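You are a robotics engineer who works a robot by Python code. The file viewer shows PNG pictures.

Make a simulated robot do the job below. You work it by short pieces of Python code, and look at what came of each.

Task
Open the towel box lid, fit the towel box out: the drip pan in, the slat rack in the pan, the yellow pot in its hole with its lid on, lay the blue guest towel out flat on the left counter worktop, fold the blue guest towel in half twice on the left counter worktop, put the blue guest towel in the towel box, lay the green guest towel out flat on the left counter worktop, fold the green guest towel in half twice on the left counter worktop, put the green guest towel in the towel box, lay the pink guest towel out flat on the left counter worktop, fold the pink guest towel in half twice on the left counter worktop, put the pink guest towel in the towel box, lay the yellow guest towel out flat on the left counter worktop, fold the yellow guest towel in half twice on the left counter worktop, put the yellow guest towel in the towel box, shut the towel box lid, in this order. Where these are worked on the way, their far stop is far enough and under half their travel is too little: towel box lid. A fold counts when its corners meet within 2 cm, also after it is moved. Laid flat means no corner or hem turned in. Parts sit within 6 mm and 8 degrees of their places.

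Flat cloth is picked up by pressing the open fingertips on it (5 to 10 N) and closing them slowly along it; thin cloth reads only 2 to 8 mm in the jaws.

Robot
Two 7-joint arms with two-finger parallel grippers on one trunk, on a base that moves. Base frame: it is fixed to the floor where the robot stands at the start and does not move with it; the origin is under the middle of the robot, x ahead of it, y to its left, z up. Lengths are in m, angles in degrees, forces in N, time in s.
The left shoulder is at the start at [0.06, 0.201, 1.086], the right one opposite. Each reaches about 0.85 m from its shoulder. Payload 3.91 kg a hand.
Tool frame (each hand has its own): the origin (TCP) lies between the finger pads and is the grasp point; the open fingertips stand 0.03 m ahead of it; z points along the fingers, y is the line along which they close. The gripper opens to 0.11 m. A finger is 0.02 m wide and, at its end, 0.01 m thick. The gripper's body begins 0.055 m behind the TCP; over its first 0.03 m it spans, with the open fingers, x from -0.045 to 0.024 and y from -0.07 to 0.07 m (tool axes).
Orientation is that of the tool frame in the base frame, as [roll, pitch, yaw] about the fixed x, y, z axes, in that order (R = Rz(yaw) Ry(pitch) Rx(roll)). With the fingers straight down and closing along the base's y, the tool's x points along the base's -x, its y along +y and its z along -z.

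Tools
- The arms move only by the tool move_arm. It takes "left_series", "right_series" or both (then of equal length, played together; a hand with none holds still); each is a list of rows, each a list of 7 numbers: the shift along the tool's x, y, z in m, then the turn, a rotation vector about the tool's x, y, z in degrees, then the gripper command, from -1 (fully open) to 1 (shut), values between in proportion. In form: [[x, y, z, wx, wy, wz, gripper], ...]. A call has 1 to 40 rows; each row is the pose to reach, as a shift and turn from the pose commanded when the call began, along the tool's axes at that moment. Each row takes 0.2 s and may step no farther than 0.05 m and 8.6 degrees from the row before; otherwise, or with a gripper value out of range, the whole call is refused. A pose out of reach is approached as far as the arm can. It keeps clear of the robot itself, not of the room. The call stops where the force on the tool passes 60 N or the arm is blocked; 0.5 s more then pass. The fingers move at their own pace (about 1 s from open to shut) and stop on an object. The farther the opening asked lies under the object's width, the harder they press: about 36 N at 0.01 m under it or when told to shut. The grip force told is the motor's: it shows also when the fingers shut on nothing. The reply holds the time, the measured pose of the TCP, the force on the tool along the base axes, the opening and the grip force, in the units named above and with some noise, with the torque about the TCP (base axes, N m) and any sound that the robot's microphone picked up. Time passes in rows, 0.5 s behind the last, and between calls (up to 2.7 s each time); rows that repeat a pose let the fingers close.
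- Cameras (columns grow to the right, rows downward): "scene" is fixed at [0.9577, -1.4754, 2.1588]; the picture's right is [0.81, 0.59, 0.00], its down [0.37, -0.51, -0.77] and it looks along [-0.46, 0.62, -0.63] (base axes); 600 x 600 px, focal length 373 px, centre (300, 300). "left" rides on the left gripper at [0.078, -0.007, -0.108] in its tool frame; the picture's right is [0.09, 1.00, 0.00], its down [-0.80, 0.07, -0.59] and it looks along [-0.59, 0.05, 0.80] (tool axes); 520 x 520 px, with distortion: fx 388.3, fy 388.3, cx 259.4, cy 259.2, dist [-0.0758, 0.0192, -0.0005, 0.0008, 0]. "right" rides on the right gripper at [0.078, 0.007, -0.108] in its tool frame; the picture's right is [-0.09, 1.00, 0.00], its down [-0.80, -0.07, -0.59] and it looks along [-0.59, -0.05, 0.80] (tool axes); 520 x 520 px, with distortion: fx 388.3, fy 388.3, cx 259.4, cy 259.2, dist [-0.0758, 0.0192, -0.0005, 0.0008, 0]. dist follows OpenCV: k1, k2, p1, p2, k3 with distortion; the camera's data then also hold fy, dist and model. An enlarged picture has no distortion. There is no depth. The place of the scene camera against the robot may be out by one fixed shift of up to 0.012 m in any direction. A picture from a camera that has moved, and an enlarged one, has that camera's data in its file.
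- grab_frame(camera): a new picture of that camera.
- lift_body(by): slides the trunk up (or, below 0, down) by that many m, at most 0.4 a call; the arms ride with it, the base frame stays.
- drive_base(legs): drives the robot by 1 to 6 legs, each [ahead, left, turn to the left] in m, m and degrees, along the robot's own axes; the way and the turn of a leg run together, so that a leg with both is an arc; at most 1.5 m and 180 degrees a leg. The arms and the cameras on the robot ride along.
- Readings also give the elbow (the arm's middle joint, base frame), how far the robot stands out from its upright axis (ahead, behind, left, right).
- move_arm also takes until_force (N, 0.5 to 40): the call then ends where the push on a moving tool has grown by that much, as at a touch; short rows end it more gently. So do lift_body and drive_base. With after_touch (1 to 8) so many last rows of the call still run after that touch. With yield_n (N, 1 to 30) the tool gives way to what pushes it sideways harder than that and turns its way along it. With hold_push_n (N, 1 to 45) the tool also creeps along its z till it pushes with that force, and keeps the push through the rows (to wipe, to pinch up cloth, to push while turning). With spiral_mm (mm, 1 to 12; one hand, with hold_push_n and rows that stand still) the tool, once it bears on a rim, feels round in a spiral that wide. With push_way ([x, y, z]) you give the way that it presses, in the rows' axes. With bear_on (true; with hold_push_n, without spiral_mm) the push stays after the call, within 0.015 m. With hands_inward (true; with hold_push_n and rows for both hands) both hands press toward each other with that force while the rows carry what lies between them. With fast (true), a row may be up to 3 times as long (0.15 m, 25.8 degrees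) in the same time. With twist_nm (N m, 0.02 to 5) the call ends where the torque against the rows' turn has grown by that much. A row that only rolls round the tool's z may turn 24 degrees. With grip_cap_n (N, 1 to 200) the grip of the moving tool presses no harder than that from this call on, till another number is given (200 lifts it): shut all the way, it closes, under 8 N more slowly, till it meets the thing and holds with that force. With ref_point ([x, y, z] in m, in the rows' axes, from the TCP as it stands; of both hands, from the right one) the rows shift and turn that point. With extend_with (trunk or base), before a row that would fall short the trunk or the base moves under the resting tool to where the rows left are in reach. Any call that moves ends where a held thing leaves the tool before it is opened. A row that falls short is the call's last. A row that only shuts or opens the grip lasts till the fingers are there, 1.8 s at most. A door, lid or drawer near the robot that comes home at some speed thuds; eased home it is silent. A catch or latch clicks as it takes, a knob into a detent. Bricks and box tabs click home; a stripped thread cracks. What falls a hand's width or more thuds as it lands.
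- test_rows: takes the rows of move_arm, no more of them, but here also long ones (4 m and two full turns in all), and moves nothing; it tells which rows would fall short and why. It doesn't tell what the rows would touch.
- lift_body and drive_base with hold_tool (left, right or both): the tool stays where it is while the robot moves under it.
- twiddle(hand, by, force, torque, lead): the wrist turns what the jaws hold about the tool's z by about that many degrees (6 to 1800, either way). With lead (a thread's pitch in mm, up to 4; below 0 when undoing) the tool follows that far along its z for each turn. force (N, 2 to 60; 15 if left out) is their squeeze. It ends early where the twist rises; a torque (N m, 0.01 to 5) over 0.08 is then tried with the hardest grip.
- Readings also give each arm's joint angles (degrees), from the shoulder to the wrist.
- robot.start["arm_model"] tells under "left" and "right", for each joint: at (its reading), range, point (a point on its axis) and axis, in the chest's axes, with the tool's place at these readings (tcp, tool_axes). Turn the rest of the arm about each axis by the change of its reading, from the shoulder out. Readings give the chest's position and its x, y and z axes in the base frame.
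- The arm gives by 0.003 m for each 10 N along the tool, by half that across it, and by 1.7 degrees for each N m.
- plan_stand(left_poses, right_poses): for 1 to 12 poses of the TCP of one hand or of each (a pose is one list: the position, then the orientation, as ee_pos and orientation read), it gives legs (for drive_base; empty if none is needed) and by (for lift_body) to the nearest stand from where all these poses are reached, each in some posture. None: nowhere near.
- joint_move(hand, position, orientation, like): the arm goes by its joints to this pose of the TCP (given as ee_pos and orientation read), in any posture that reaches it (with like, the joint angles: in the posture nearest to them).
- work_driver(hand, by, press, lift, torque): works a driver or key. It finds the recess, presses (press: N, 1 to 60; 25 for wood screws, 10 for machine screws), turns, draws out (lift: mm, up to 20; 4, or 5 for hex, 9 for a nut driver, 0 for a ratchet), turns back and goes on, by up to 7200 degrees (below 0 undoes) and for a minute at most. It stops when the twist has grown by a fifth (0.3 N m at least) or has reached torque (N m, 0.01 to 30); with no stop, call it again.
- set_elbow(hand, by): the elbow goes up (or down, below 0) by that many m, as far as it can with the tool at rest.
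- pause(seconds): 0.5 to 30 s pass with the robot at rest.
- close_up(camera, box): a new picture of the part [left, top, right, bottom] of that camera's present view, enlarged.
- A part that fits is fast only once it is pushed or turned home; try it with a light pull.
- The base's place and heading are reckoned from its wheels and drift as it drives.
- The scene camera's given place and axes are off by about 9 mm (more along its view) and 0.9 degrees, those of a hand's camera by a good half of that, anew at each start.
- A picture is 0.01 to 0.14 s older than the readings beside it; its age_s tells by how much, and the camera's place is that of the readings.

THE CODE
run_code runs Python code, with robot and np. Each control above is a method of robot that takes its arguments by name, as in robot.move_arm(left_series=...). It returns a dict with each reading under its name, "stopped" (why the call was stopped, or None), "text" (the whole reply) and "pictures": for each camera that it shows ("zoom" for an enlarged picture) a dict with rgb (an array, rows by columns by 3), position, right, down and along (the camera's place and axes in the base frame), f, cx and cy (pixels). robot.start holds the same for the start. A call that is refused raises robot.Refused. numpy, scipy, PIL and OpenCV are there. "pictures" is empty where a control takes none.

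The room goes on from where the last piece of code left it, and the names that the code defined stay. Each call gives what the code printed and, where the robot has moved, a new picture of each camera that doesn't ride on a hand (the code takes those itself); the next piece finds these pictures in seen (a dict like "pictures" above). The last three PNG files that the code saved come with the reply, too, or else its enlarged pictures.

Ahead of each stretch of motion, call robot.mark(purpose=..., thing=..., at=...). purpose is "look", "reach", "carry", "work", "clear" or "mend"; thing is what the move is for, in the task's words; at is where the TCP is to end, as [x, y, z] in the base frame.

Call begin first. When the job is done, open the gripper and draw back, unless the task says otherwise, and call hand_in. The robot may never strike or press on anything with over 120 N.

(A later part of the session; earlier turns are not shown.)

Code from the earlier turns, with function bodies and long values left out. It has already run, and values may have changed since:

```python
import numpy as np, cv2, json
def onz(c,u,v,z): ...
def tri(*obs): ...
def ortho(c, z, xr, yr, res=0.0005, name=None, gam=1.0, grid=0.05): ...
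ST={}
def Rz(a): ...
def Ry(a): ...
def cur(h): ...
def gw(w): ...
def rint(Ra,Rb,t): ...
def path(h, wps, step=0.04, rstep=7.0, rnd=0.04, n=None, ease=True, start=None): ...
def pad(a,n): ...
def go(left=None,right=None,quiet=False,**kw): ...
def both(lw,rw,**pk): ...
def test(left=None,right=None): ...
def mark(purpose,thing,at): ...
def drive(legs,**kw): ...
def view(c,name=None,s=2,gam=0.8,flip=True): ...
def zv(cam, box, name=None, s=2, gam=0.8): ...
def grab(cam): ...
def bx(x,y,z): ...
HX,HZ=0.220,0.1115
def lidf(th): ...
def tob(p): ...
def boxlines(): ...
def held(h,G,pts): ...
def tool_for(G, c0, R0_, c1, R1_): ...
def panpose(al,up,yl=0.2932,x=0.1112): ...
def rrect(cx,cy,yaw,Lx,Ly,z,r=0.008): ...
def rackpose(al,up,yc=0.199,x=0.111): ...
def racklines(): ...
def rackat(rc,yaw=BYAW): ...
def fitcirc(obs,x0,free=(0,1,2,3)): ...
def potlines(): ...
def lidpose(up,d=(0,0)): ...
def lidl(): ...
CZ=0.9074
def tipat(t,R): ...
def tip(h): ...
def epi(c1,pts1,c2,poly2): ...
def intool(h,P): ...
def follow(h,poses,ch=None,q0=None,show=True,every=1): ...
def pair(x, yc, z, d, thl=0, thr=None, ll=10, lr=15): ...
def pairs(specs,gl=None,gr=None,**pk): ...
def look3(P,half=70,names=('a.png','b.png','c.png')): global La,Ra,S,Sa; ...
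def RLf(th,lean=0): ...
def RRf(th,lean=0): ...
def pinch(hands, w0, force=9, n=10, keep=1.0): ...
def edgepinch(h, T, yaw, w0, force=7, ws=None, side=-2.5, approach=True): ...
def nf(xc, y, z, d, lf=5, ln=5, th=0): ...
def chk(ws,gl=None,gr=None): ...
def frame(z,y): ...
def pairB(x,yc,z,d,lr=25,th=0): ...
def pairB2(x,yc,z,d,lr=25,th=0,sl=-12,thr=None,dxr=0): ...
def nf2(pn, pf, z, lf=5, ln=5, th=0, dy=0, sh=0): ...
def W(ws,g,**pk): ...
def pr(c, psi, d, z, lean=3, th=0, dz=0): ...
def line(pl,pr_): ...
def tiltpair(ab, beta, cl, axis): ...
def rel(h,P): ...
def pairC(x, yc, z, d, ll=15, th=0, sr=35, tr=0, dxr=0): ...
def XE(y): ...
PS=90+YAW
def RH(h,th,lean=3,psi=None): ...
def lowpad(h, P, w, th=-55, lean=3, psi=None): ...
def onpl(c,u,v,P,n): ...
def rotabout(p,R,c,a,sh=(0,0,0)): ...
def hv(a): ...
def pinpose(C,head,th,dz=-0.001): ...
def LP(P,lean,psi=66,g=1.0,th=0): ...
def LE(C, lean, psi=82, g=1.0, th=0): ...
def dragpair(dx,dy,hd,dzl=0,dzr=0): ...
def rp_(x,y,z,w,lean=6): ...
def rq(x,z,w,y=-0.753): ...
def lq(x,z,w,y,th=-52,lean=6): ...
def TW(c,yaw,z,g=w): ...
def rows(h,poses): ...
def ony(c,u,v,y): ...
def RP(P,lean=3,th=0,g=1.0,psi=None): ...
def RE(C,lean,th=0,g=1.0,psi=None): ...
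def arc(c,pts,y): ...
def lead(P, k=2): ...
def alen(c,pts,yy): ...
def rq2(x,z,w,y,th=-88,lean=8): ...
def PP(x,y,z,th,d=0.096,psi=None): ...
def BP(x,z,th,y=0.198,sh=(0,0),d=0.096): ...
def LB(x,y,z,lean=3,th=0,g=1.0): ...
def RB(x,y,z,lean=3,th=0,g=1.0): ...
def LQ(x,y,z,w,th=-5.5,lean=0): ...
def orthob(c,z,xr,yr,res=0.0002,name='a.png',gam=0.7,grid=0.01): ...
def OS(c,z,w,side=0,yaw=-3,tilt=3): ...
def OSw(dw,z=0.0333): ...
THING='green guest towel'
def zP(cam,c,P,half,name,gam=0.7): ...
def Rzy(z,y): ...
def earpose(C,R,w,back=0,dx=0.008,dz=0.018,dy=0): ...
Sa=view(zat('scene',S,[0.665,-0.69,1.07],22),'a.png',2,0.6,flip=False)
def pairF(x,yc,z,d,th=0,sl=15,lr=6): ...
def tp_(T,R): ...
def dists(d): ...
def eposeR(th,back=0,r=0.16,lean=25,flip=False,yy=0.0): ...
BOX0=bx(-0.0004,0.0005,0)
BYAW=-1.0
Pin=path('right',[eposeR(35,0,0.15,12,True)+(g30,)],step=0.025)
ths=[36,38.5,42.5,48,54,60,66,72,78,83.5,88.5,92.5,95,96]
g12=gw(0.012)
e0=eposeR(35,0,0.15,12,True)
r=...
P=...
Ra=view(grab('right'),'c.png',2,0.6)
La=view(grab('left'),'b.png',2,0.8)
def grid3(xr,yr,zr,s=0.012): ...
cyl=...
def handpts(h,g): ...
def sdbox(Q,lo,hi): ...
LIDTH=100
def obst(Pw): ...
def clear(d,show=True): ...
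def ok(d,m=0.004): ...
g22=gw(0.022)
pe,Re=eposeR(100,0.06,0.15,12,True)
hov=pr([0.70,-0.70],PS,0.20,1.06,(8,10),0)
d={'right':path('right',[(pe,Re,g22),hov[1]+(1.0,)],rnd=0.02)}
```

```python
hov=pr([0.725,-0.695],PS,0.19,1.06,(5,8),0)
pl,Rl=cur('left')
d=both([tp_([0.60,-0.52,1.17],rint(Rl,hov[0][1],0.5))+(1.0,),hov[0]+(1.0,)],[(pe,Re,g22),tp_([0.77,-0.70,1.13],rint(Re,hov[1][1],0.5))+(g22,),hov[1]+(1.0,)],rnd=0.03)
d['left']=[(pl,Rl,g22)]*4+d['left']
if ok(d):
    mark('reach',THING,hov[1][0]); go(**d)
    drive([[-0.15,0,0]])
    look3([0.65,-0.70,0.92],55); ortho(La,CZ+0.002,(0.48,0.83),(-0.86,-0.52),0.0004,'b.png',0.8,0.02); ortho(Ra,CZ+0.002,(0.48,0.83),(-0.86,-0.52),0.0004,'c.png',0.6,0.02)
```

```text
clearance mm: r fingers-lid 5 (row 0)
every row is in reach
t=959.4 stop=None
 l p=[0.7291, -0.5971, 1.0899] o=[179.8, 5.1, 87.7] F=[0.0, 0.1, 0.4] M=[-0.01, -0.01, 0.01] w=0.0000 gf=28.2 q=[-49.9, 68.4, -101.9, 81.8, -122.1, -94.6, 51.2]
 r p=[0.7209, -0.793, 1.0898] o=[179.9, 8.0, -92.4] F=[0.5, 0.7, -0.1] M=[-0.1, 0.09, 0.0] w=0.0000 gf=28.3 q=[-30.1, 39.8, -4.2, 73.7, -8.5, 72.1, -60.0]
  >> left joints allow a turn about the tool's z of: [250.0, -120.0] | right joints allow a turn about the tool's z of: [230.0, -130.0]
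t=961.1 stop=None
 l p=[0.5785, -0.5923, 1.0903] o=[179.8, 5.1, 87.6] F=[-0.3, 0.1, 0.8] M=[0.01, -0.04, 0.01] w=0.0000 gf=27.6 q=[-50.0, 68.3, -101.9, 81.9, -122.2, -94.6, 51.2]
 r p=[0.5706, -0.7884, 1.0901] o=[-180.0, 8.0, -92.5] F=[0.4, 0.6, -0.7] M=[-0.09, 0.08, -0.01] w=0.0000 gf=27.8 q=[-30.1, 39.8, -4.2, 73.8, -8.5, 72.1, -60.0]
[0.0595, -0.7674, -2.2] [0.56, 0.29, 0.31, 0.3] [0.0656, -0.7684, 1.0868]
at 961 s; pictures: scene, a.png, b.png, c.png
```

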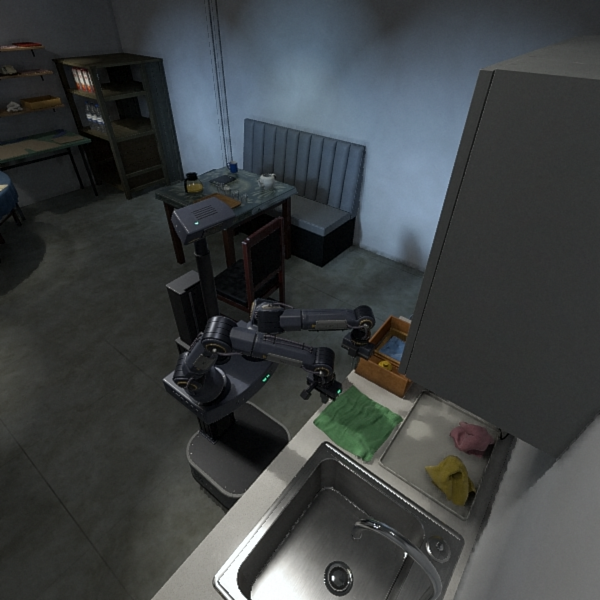

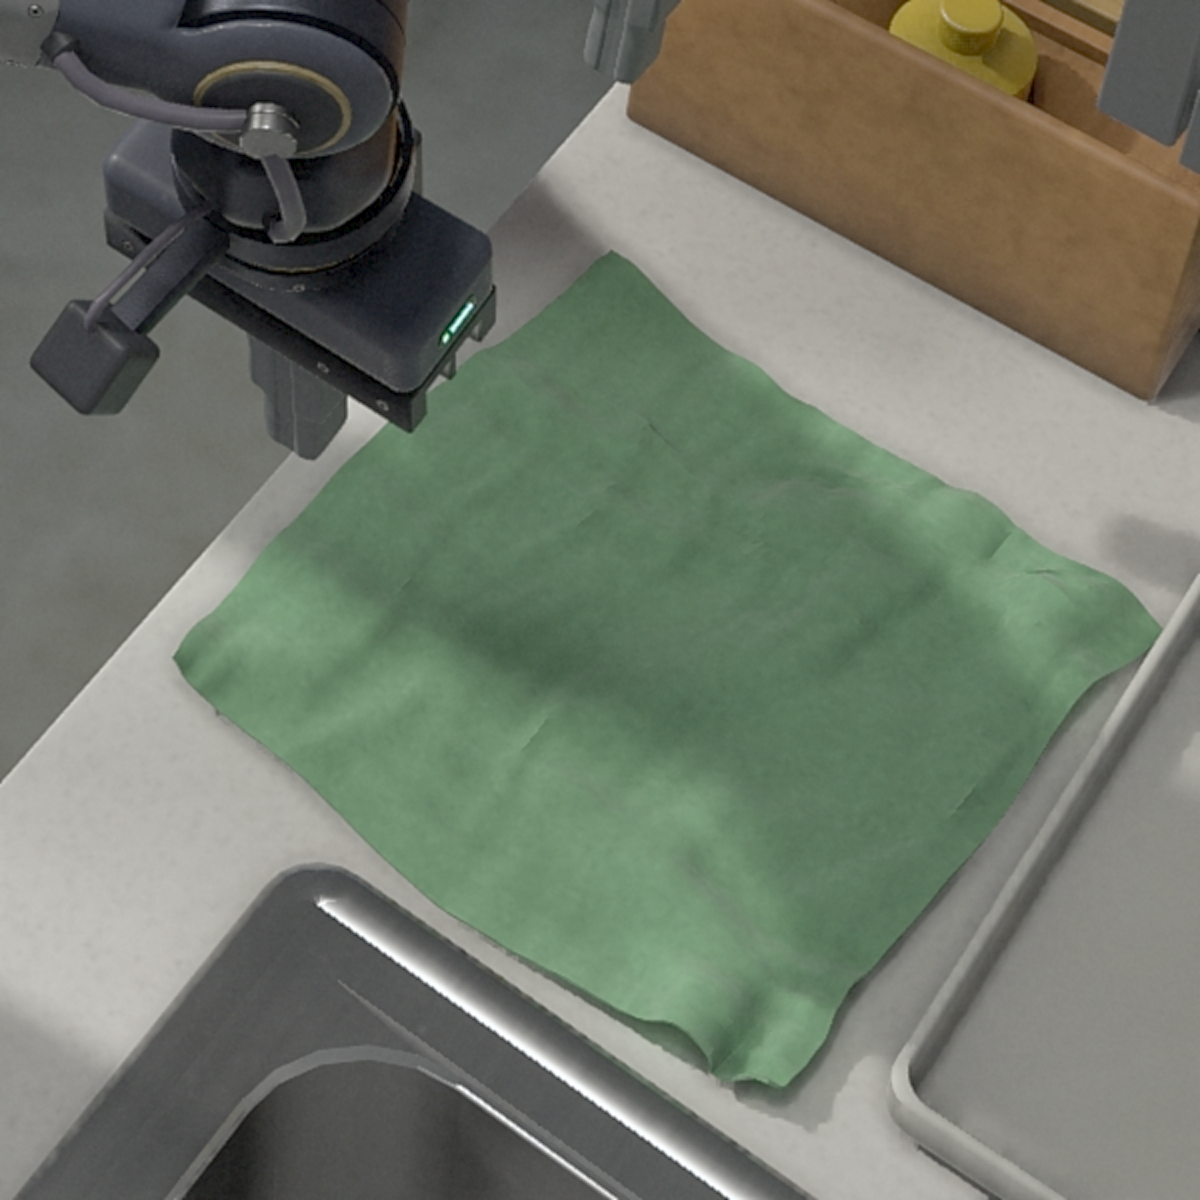

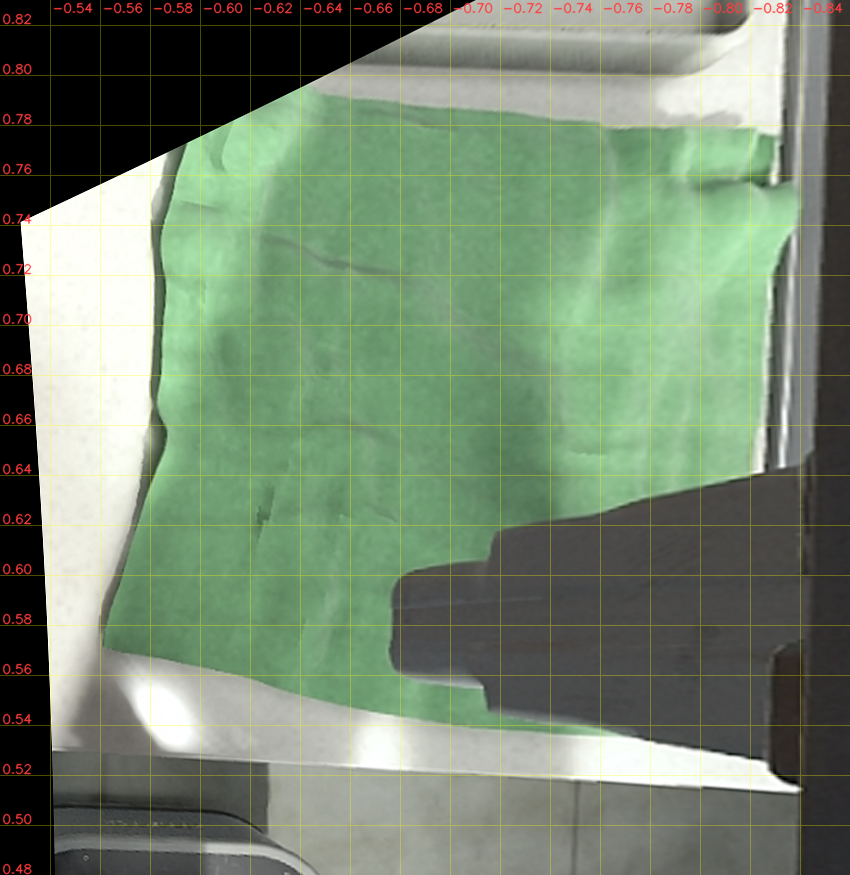

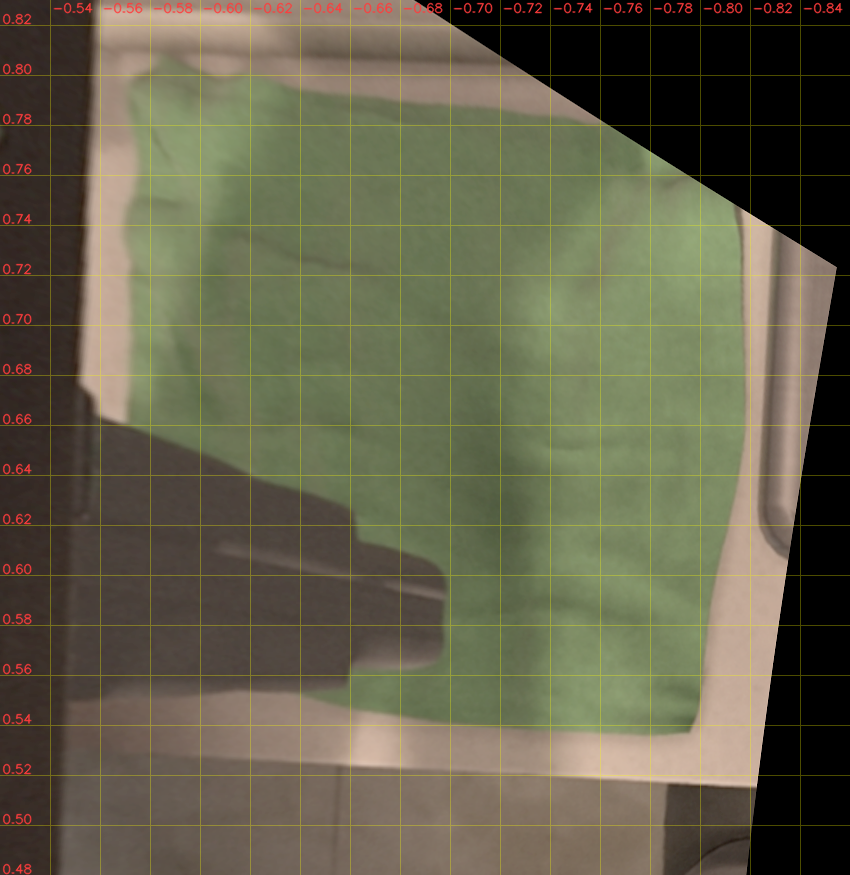

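```python
a0=np.array([0.620,-0.603]); b0=np.array([0.584,-0.778]); a1=np.array([0.549,-0.613]); b1=np.array([0.537,-0.789])
def pins(a,b,z,lean=2): return LP([a[0],a[1],z],lean,PS),RP([b[0],b[1],z],lean)
L0,R0=pins(a0,b0,0.95); L1,R1=pins(a0,b0,0.9135)
d=both([L0,L1],[R0,R1],step=0.035,rnd=0.02)
if ok(d):
    mark('reach',THING,R1[0]); r=go(**d,quiet=True); F0={h:np.array(r[h+'_contact_force']) for h in('left','right')}
    zz={'left':0.9135,'right':0.9135}
    for it in range(4):
        todo=[h for h in zz if ST[h+'_contact_force'][2]-F0[h][2]<1.0]
        if not todo: break
        for h in todo: zz[h]-=0.0016 if it==0 else 0.0007
        r=go(left=[pins(a0,b0,zz['left'])[0]],right=[pins(a0,b0,zz['right'])[1]],quiet=True); print(zz,r['left_contact_force'],r['right_contact_force'])
    d=both([pins(a1,b1,zz['left'])[0]],[pins(a1,b1,zz['right'])[1]],step=0.012)
    if ok(d):
        mark('work',THING,d['right'][-1][0]); go(**d); look3([0.62,-0.70,0.92],55)
```

```text
clearance mm: l body-box 22 (row 5), l fingers-counter 6 (row 5), r fingers-counter 6 (row 5)
every row is in reach
{'left': 0.9118999999999999, 'right': 0.9118999999999999} [-0.5, -0.2, 1.9] [0.2, 0.6, -0.2]
{'left': 0.9118999999999999, 'right': 0.9111999999999999} [-0.4, -0.3, 1.5] [0.3, 0.5, -0.3]
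{'left': 0.9118999999999999, 'right': 0.9104999999999999} [-0.3, -0.2, 1.5] [0.1, 0.5, 0.7]
{'left': 0.9118999999999999, 'right': 0.9097999999999998} [-0.2, -0.4, 1.6] [0.1, 0.5, 1.3]
clearance mm: l body-box 21 (row 0), l fingers-counter 4 (row 0), r fingers-counter 2 (row 0)
every row is in reach
t=967.1 stop=None
 l p=[0.5491, -0.6118, 0.9422] o=[179.9, 2.0, 87.6] F=[0.1, -0.1, 0.5] M=[0.01, -0.01, 0.01] w=0.0000 gf=27.4 q=[-52.7, 81.6, -91.5, 99.3, -111.0, -77.0, 44.4]
 r p=[0.5375, -0.79, 0.941] o=[-179.9, 2.1, -92.4] F=[1.0, 0.7, 2.3] M=[-0.07, 0.08, -0.01] w=0.0000 gf=27.6 q=[-30.7, 48.4, -7.1, 90.6, -14.4, 49.8, -54.1]
  >> left joints allow a turn about the tool's z of: [250.0, -130.0] | right joints allow a turn about the tool's z of: [60.0, -140.0]
at 967 s; pictures: scene, a.png, b.png, c.png
```

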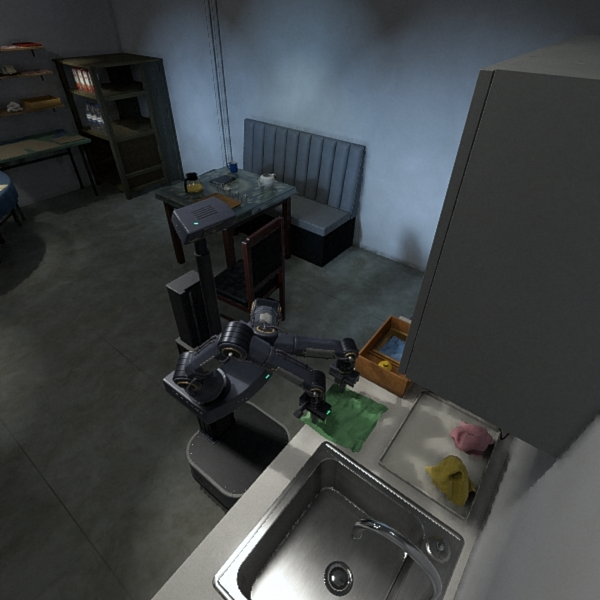

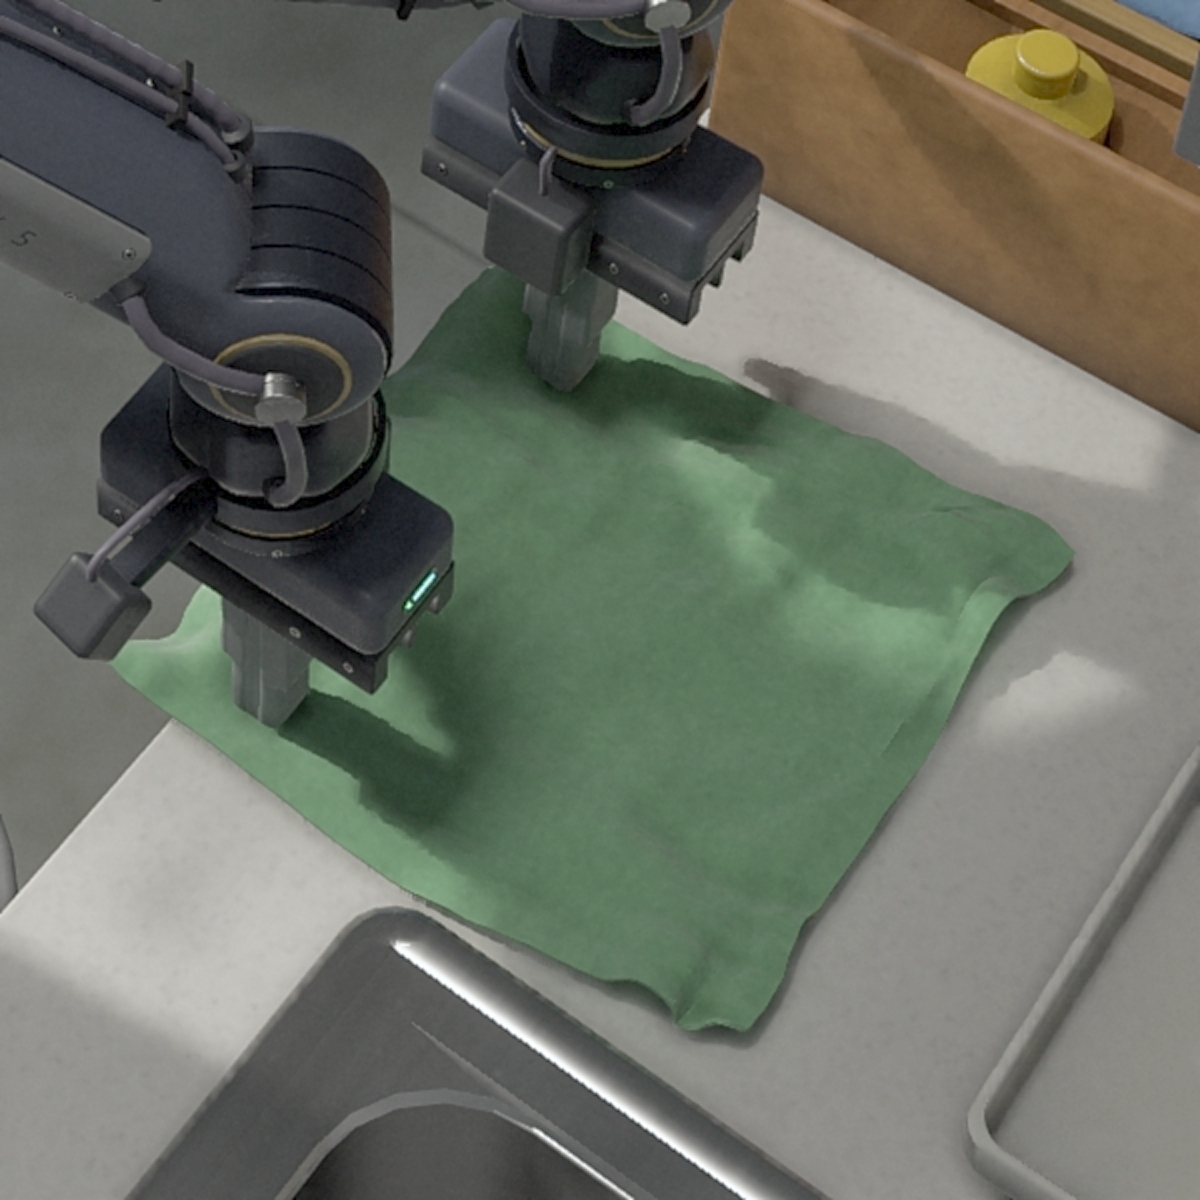

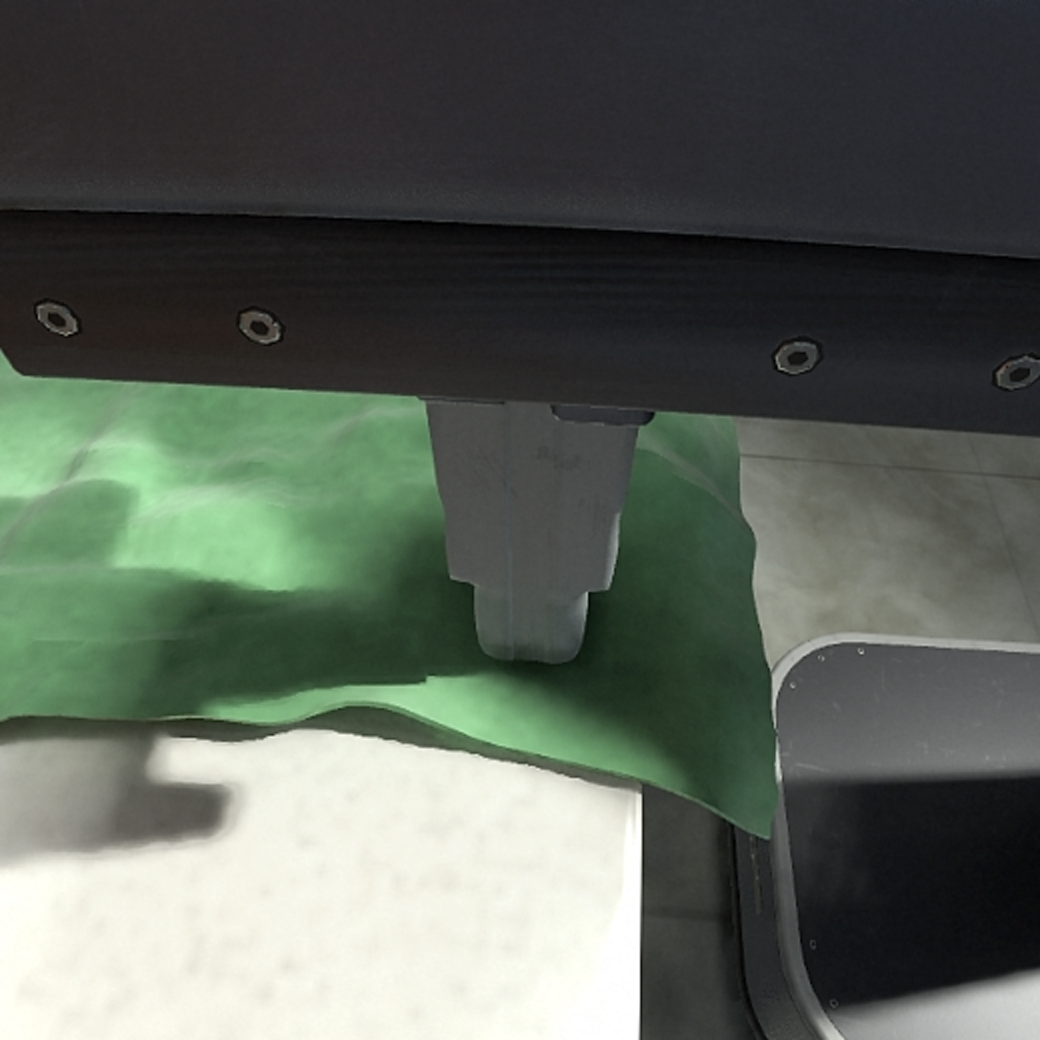

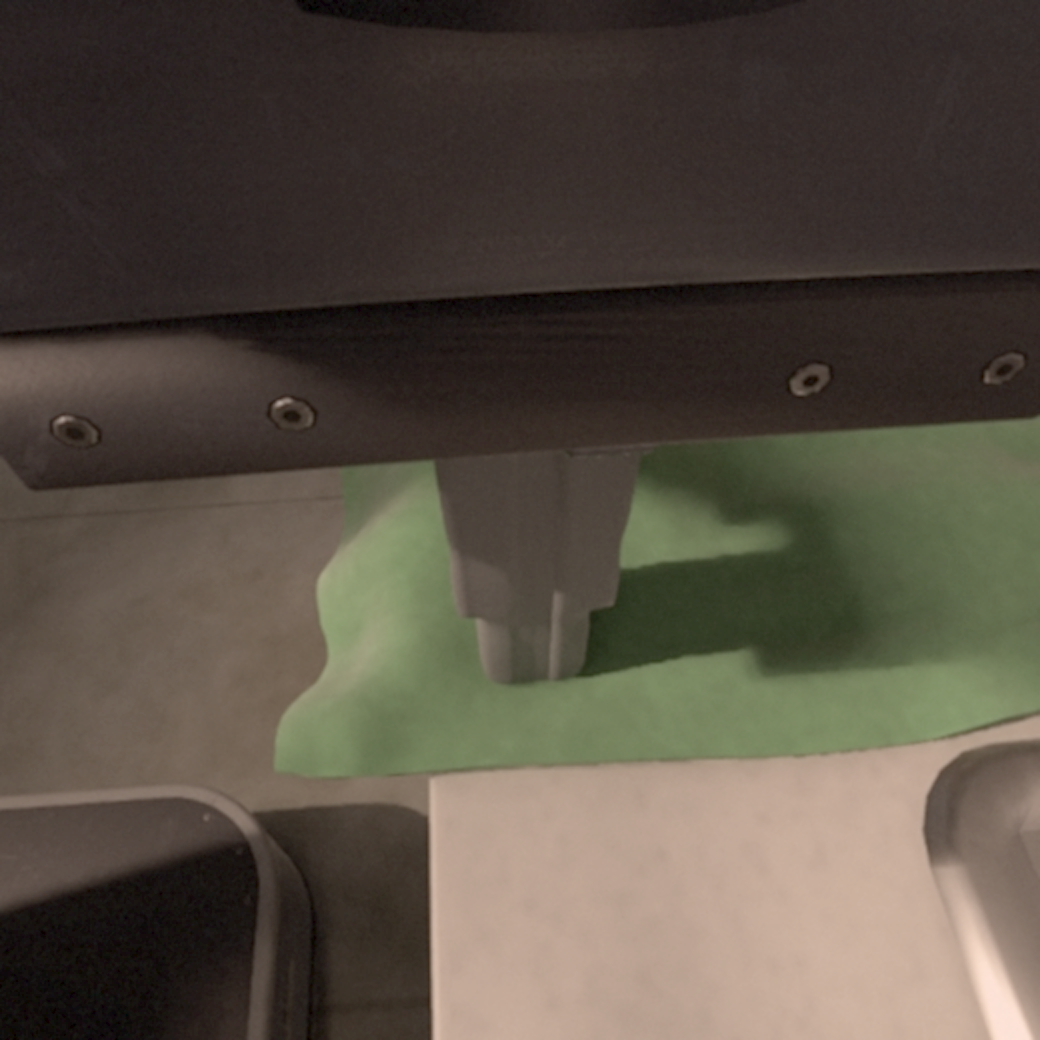

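```python
for z_ in (0.90,0.91): print(z_,onz(La,770,838,z_).round(4),onz(Ra,275,768,z_).round(4),onz(La,641,790,CZ).round(4),onz(Ra,430,780,CZ).round(4))
def scoopwp(h,y,lean,th=-70,x=0.470,z=0.882,w=0.045):
    p0,R0=cur(h); T0=tip(h)
    return [(p0+[0,0,0.03],R0,1.0),lowpad(h,[0.485,y,0.945],0.03,-35,22 if h=='right' else max(lean,10)),lowpad(h,[0.455,y,0.90],w,th+8,lean+(6 if h=='right' else 0)),lowpad(h,[x,y,z],w,th,lean)]
for ll,lr,th in ((10,10,-70),(16,10,-70),(22,10,-70)):
    d=both(scoopwp('left',-0.582,ll,th),scoopwp('right',-0.800,lr,th),rnd=0.03); print(ll,lr,th); ok(d)
```

```text
0.9 [ 0.5028 -0.5743  0.9   ] [ 0.4836 -0.8047  0.9   ] [ 0.5279 -0.5801  0.9074] [ 0.5153 -0.814   0.9074]
0.91 [ 0.5059 -0.5714  0.91  ] [ 0.4864 -0.8089  0.91  ] [ 0.5279 -0.5801  0.9074] [ 0.5153 -0.814   0.9074]
10 10 -70
clearance mm: l fingers-counter 24 (row 0), r fingers-counter 24 (row 0)
left hand would fall short: row 12 (row 12: joint 4 at its end (1 is at the shoulder); short by 0.011 m and 5.0 degrees; another posture of the arm reaches the last pose; with extend_with the robot looks for a place from which the rows are in reach)
16 10 -70
clearance mm: l fingers-counter 25 (row 0), r fingers-counter 24 (row 0)
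every row is in reach
22 10 -70
clearance mm: r fingers-counter 24 (row 0)
every row is in reach
at 967 s; pictures: scene
```

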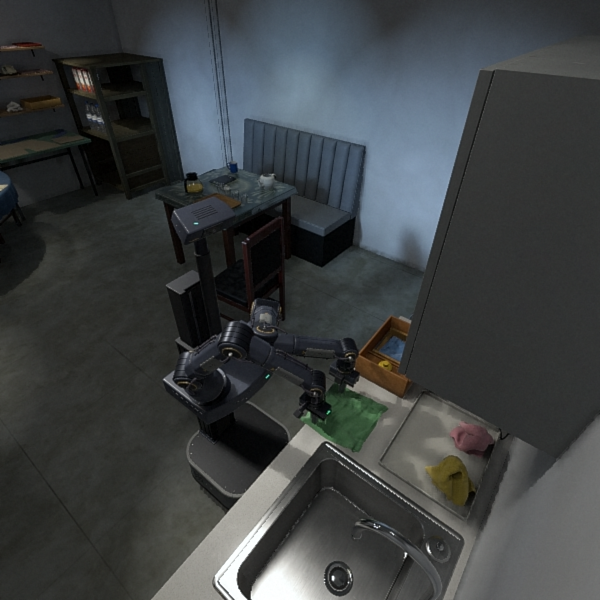

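```python
d=both(scoopwp('left',-0.582,16,-70,0.480),scoopwp('right',-0.800,10,-70,0.468),rnd=0.03)
if ok(d):
    mark('reach',THING,d['right'][-1][0]); go(**d)
    La0,Ra0=La,Ra
    look3([0.52,-0.70,0.92],50); zl=zv('left',(240,400,840,1000),'b.png',2,0.7); zr=zv('right',(220,400,820,1000),'c.png',2,0.6)
```

```text
clearance mm: l fingers-counter 25 (row 0), r fingers-counter 24 (row 0)
every row is in reach
t=970.8 stop=None
 l p=[0.4603, -0.5723, 0.9128] o=[109.4, 5.5, 73.0] F=[0.1, 0.6, 0.3] M=[0.0, 0.05, -0.06] w=0.0454 gf=0.0 q=[-18.3, 73.1, -52.7, 146.5, -26.9, -110.0, -69.7]
 r p=[0.4483, -0.8046, 0.9135] o=[-109.9, 3.3, -82.7] F=[1.3, 0.8, -0.8] M=[-0.04, 0.0, -0.12] w=0.0436 gf=0.0 q=[-76.8, 79.3, -33.1, 140.2, 34.2, -66.8, -55.5]
  >> left joints allow a turn about the tool's z of: [110.0, -360.0] | right joints allow a turn about the tool's z of: [360.0, -40.0]
at 971 s; pictures: scene, a.png, b.png, c.png
```

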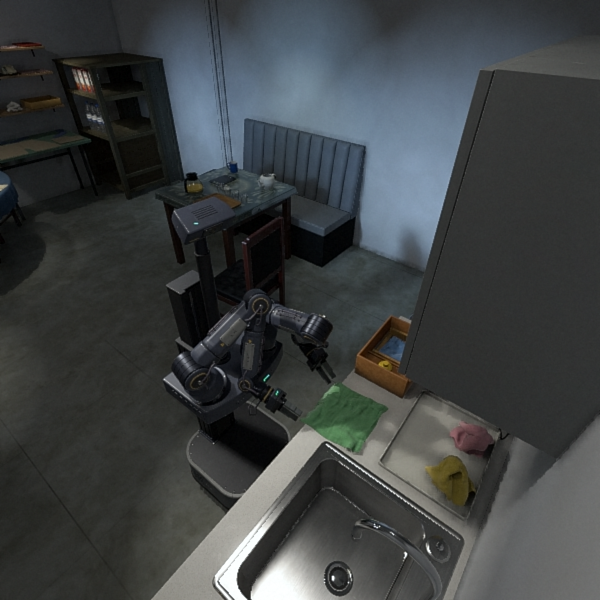

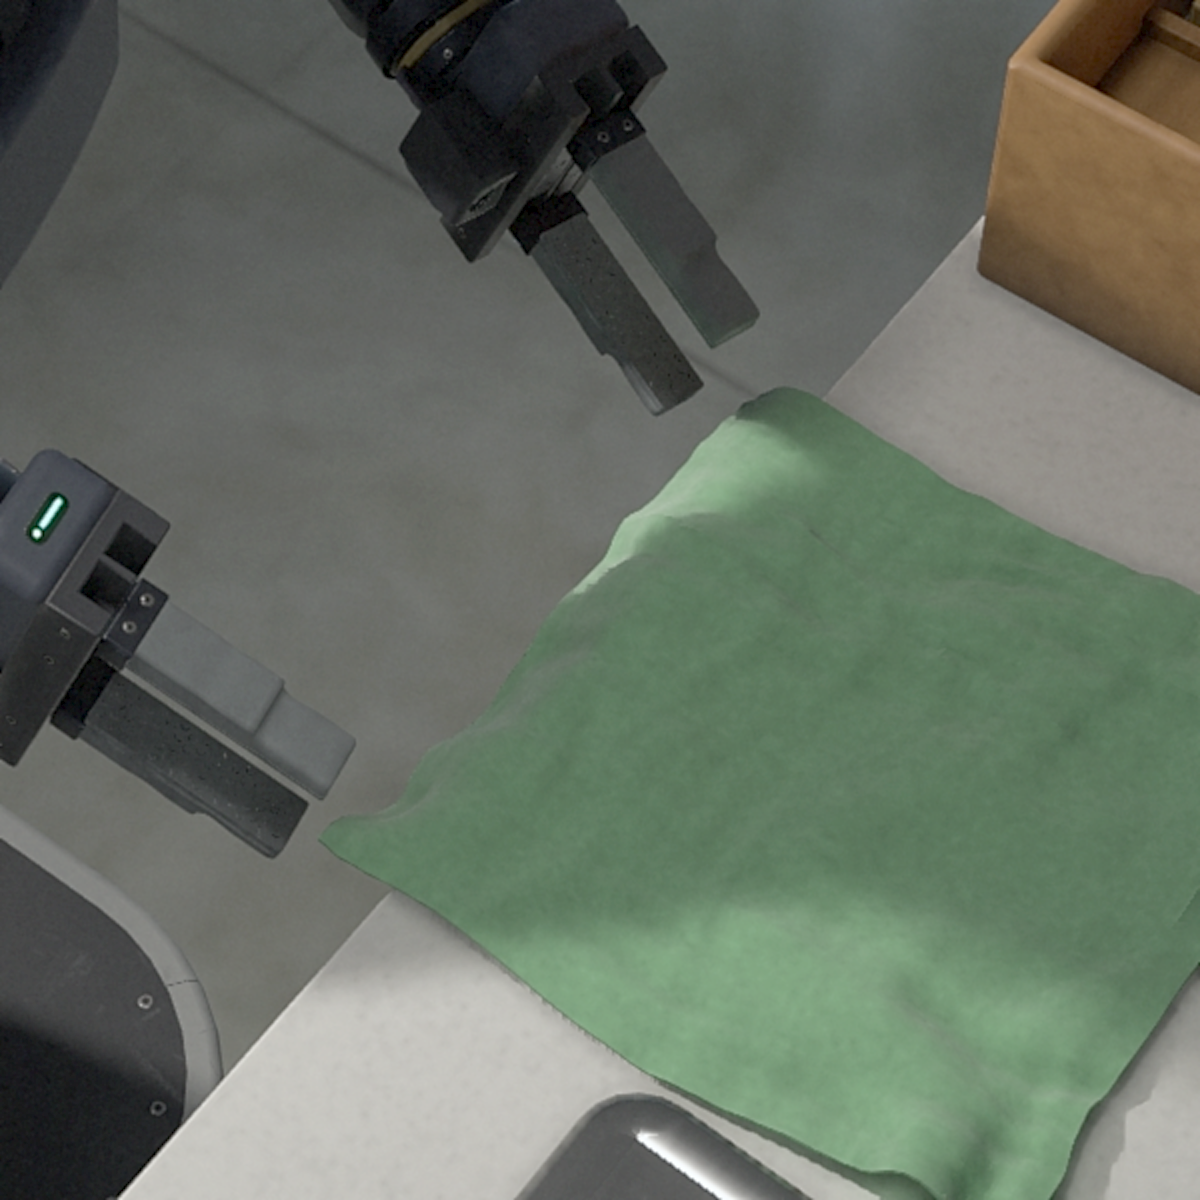

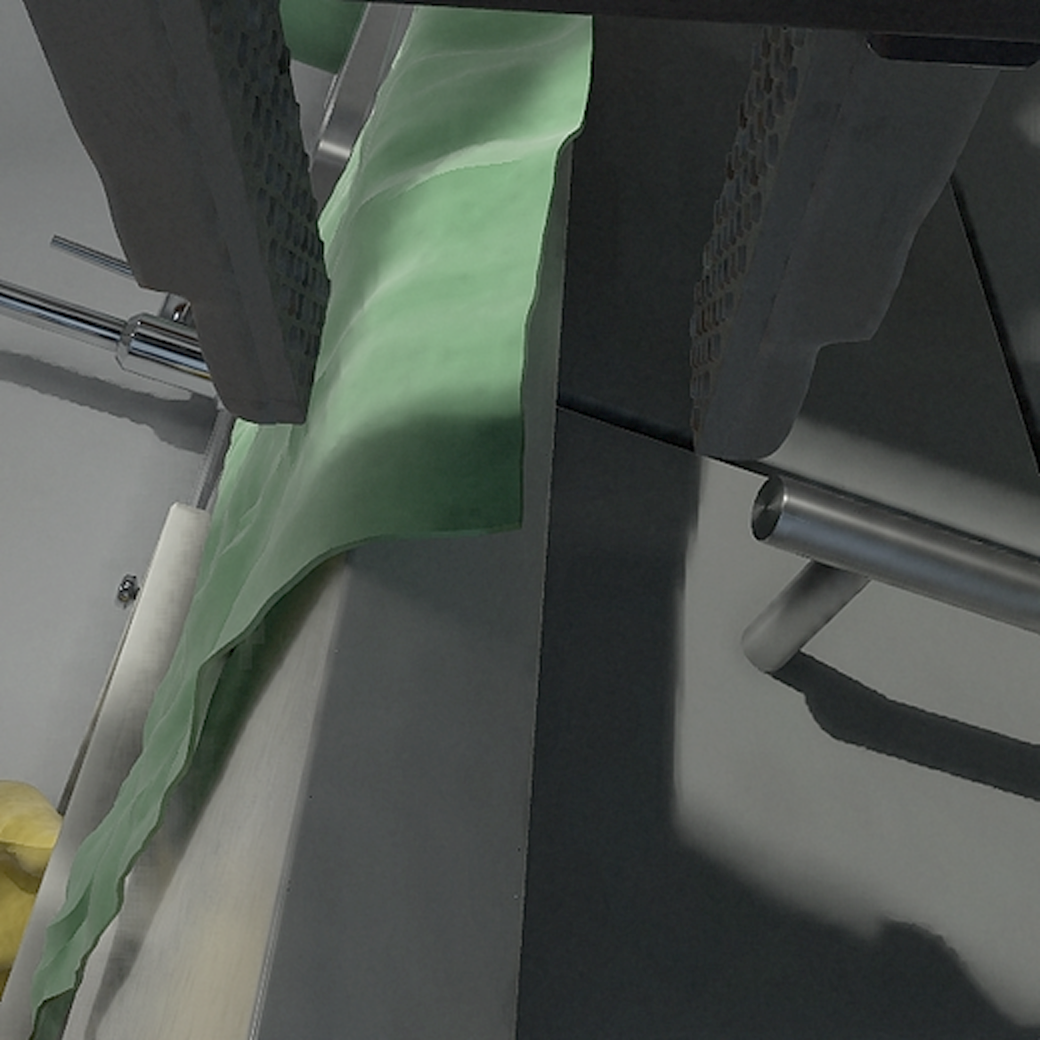

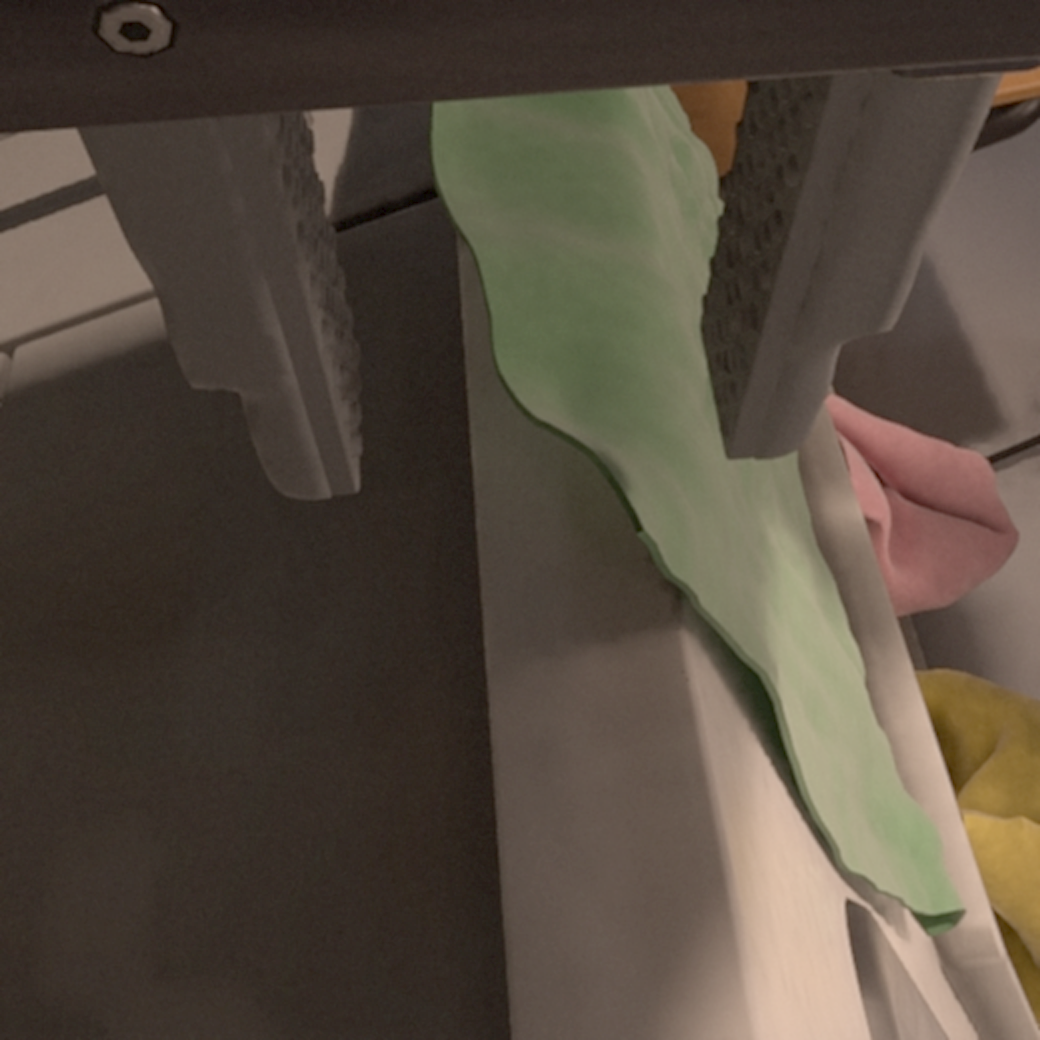

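```python
print('left corner by y',[ony(zl,522,527,y_).round(4) for y_ in (-0.57,-0.575,-0.58)])
print('left hem',[ony(zl,u,v,-0.578)[[0,2]].round(4) for u,v in ((440,533),(380,537),(345,547),(300,572))])
print('edge',ony(zl,345,552,-0.58).round(4),ony(zl,535,700,-0.575).round(4))
print('right corner',tri((zr,640,535),(Ra0,275,768)),[ony(zr,640,535,y_).round(4) for y_ in (-0.805,-0.81)])
print('near hem right',[ony(zr,u,v,y_).round(4) for (u,v),y_ in (((590,455),-0.79),((530,415),-0.775))])
print(tri((zl,522,527),(Sa,775,392)))
```

```text
left corner by y [array([ 0.4993, -0.57  ,  0.8947]), array([ 0.5048, -0.575 ,  0.8927]), array([ 0.5103, -0.58  ,  0.8906])]
left hem [array([0.5141, 0.9007]), array([0.5185, 0.9076]), array([0.5226, 0.9112]), array([0.5304, 0.9152])]
edge [ 0.526  -0.58    0.9104] [ 0.5384 -0.575   0.8765]
right corner (array([ 0.4879, -0.8118,  0.9119]), [0.0021, 0.0021]) [array([ 0.5035, -0.805 ,  0.9078]), array([ 0.4948, -0.81  ,  0.9097])]
near hem right [array([ 0.504 , -0.79  ,  0.9026]), array([ 0.5109, -0.775 ,  0.8923])]
(array([ 0.5104, -0.576 ,  0.8921]), [0.0031, 0.0031])
at 971 s; pictures: none, as the robot has not moved
```

```python
yl,yr=-0.5925,-0.8005
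def LS(x,z,w): return lowpad('left',[x,yl,z],w,-70,16)
def RS(x,z,w): return lowpad('right',[x,yr,z],w,-70,10)
Ls=[LS(0.492,0.879,0.05),LS(0.508,0.877,0.05),LS(0.518,0.877,0.05),LS(0.5205,0.882,0.045),LS(0.521,0.891,0.035),LS(0.521,0.900,0.025),LS(0.521,0.907,0.016),LS(0.521,0.909,0.013)]
Rs=[RS(0.480,0.882,0.047),RS(0.496,0.882,0.047),RS(0.506,0.883,0.046),RS(0.508,0.887,0.041),RS(0.509,0.894,0.033),RS(0.509,0.902,0.024),RS(0.509,0.907,0.016),RS(0.509,0.909,0.013)]
d=dict(left=lead(Ls,1),right=lead(Rs,1))
if ok(d):
    mark('reach',THING,Rs[-1][0]); go(**d)
    look3([0.52,-0.70,0.92],50); zl=zv('left',(340,480,740,880),'b.png',2,0.7); zr=zv('right',(320,480,720,880),'c.png',2,0.6)
```

```text
clearance mm: l fingers-counter 2 (row 4), r fingers-counter 6 (row 4)
every row is in reach
t=972.7 stop=None
 l p=[0.4968, -0.5822, 0.9243] o=[109.3, 5.5, 72.7] F=[0.1, 0.6, 0.4] M=[0.0, 0.05, -0.07] w=0.0133 gf=0.0 q=[-22.3, 64.6, -50.9, 142.5, -26.9, -96.8, -69.1]
 r p=[0.4839, -0.8048, 0.9252] o=[-109.9, 3.3, -82.7] F=[1.1, 0.5, -1.2] M=[-0.02, -0.05, -0.08] w=0.0133 gf=0.1 q=[-73.5, 76.0, -38.6, 136.6, 27.2, -62.6, -57.3]
  >> left joints allow a turn about the tool's z of: [70.0, -360.0] | right joints allow a turn about the tool's z of: [360.0, -50.0]
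at 973 s; pictures: scene, a.png, b.png, c.png
```

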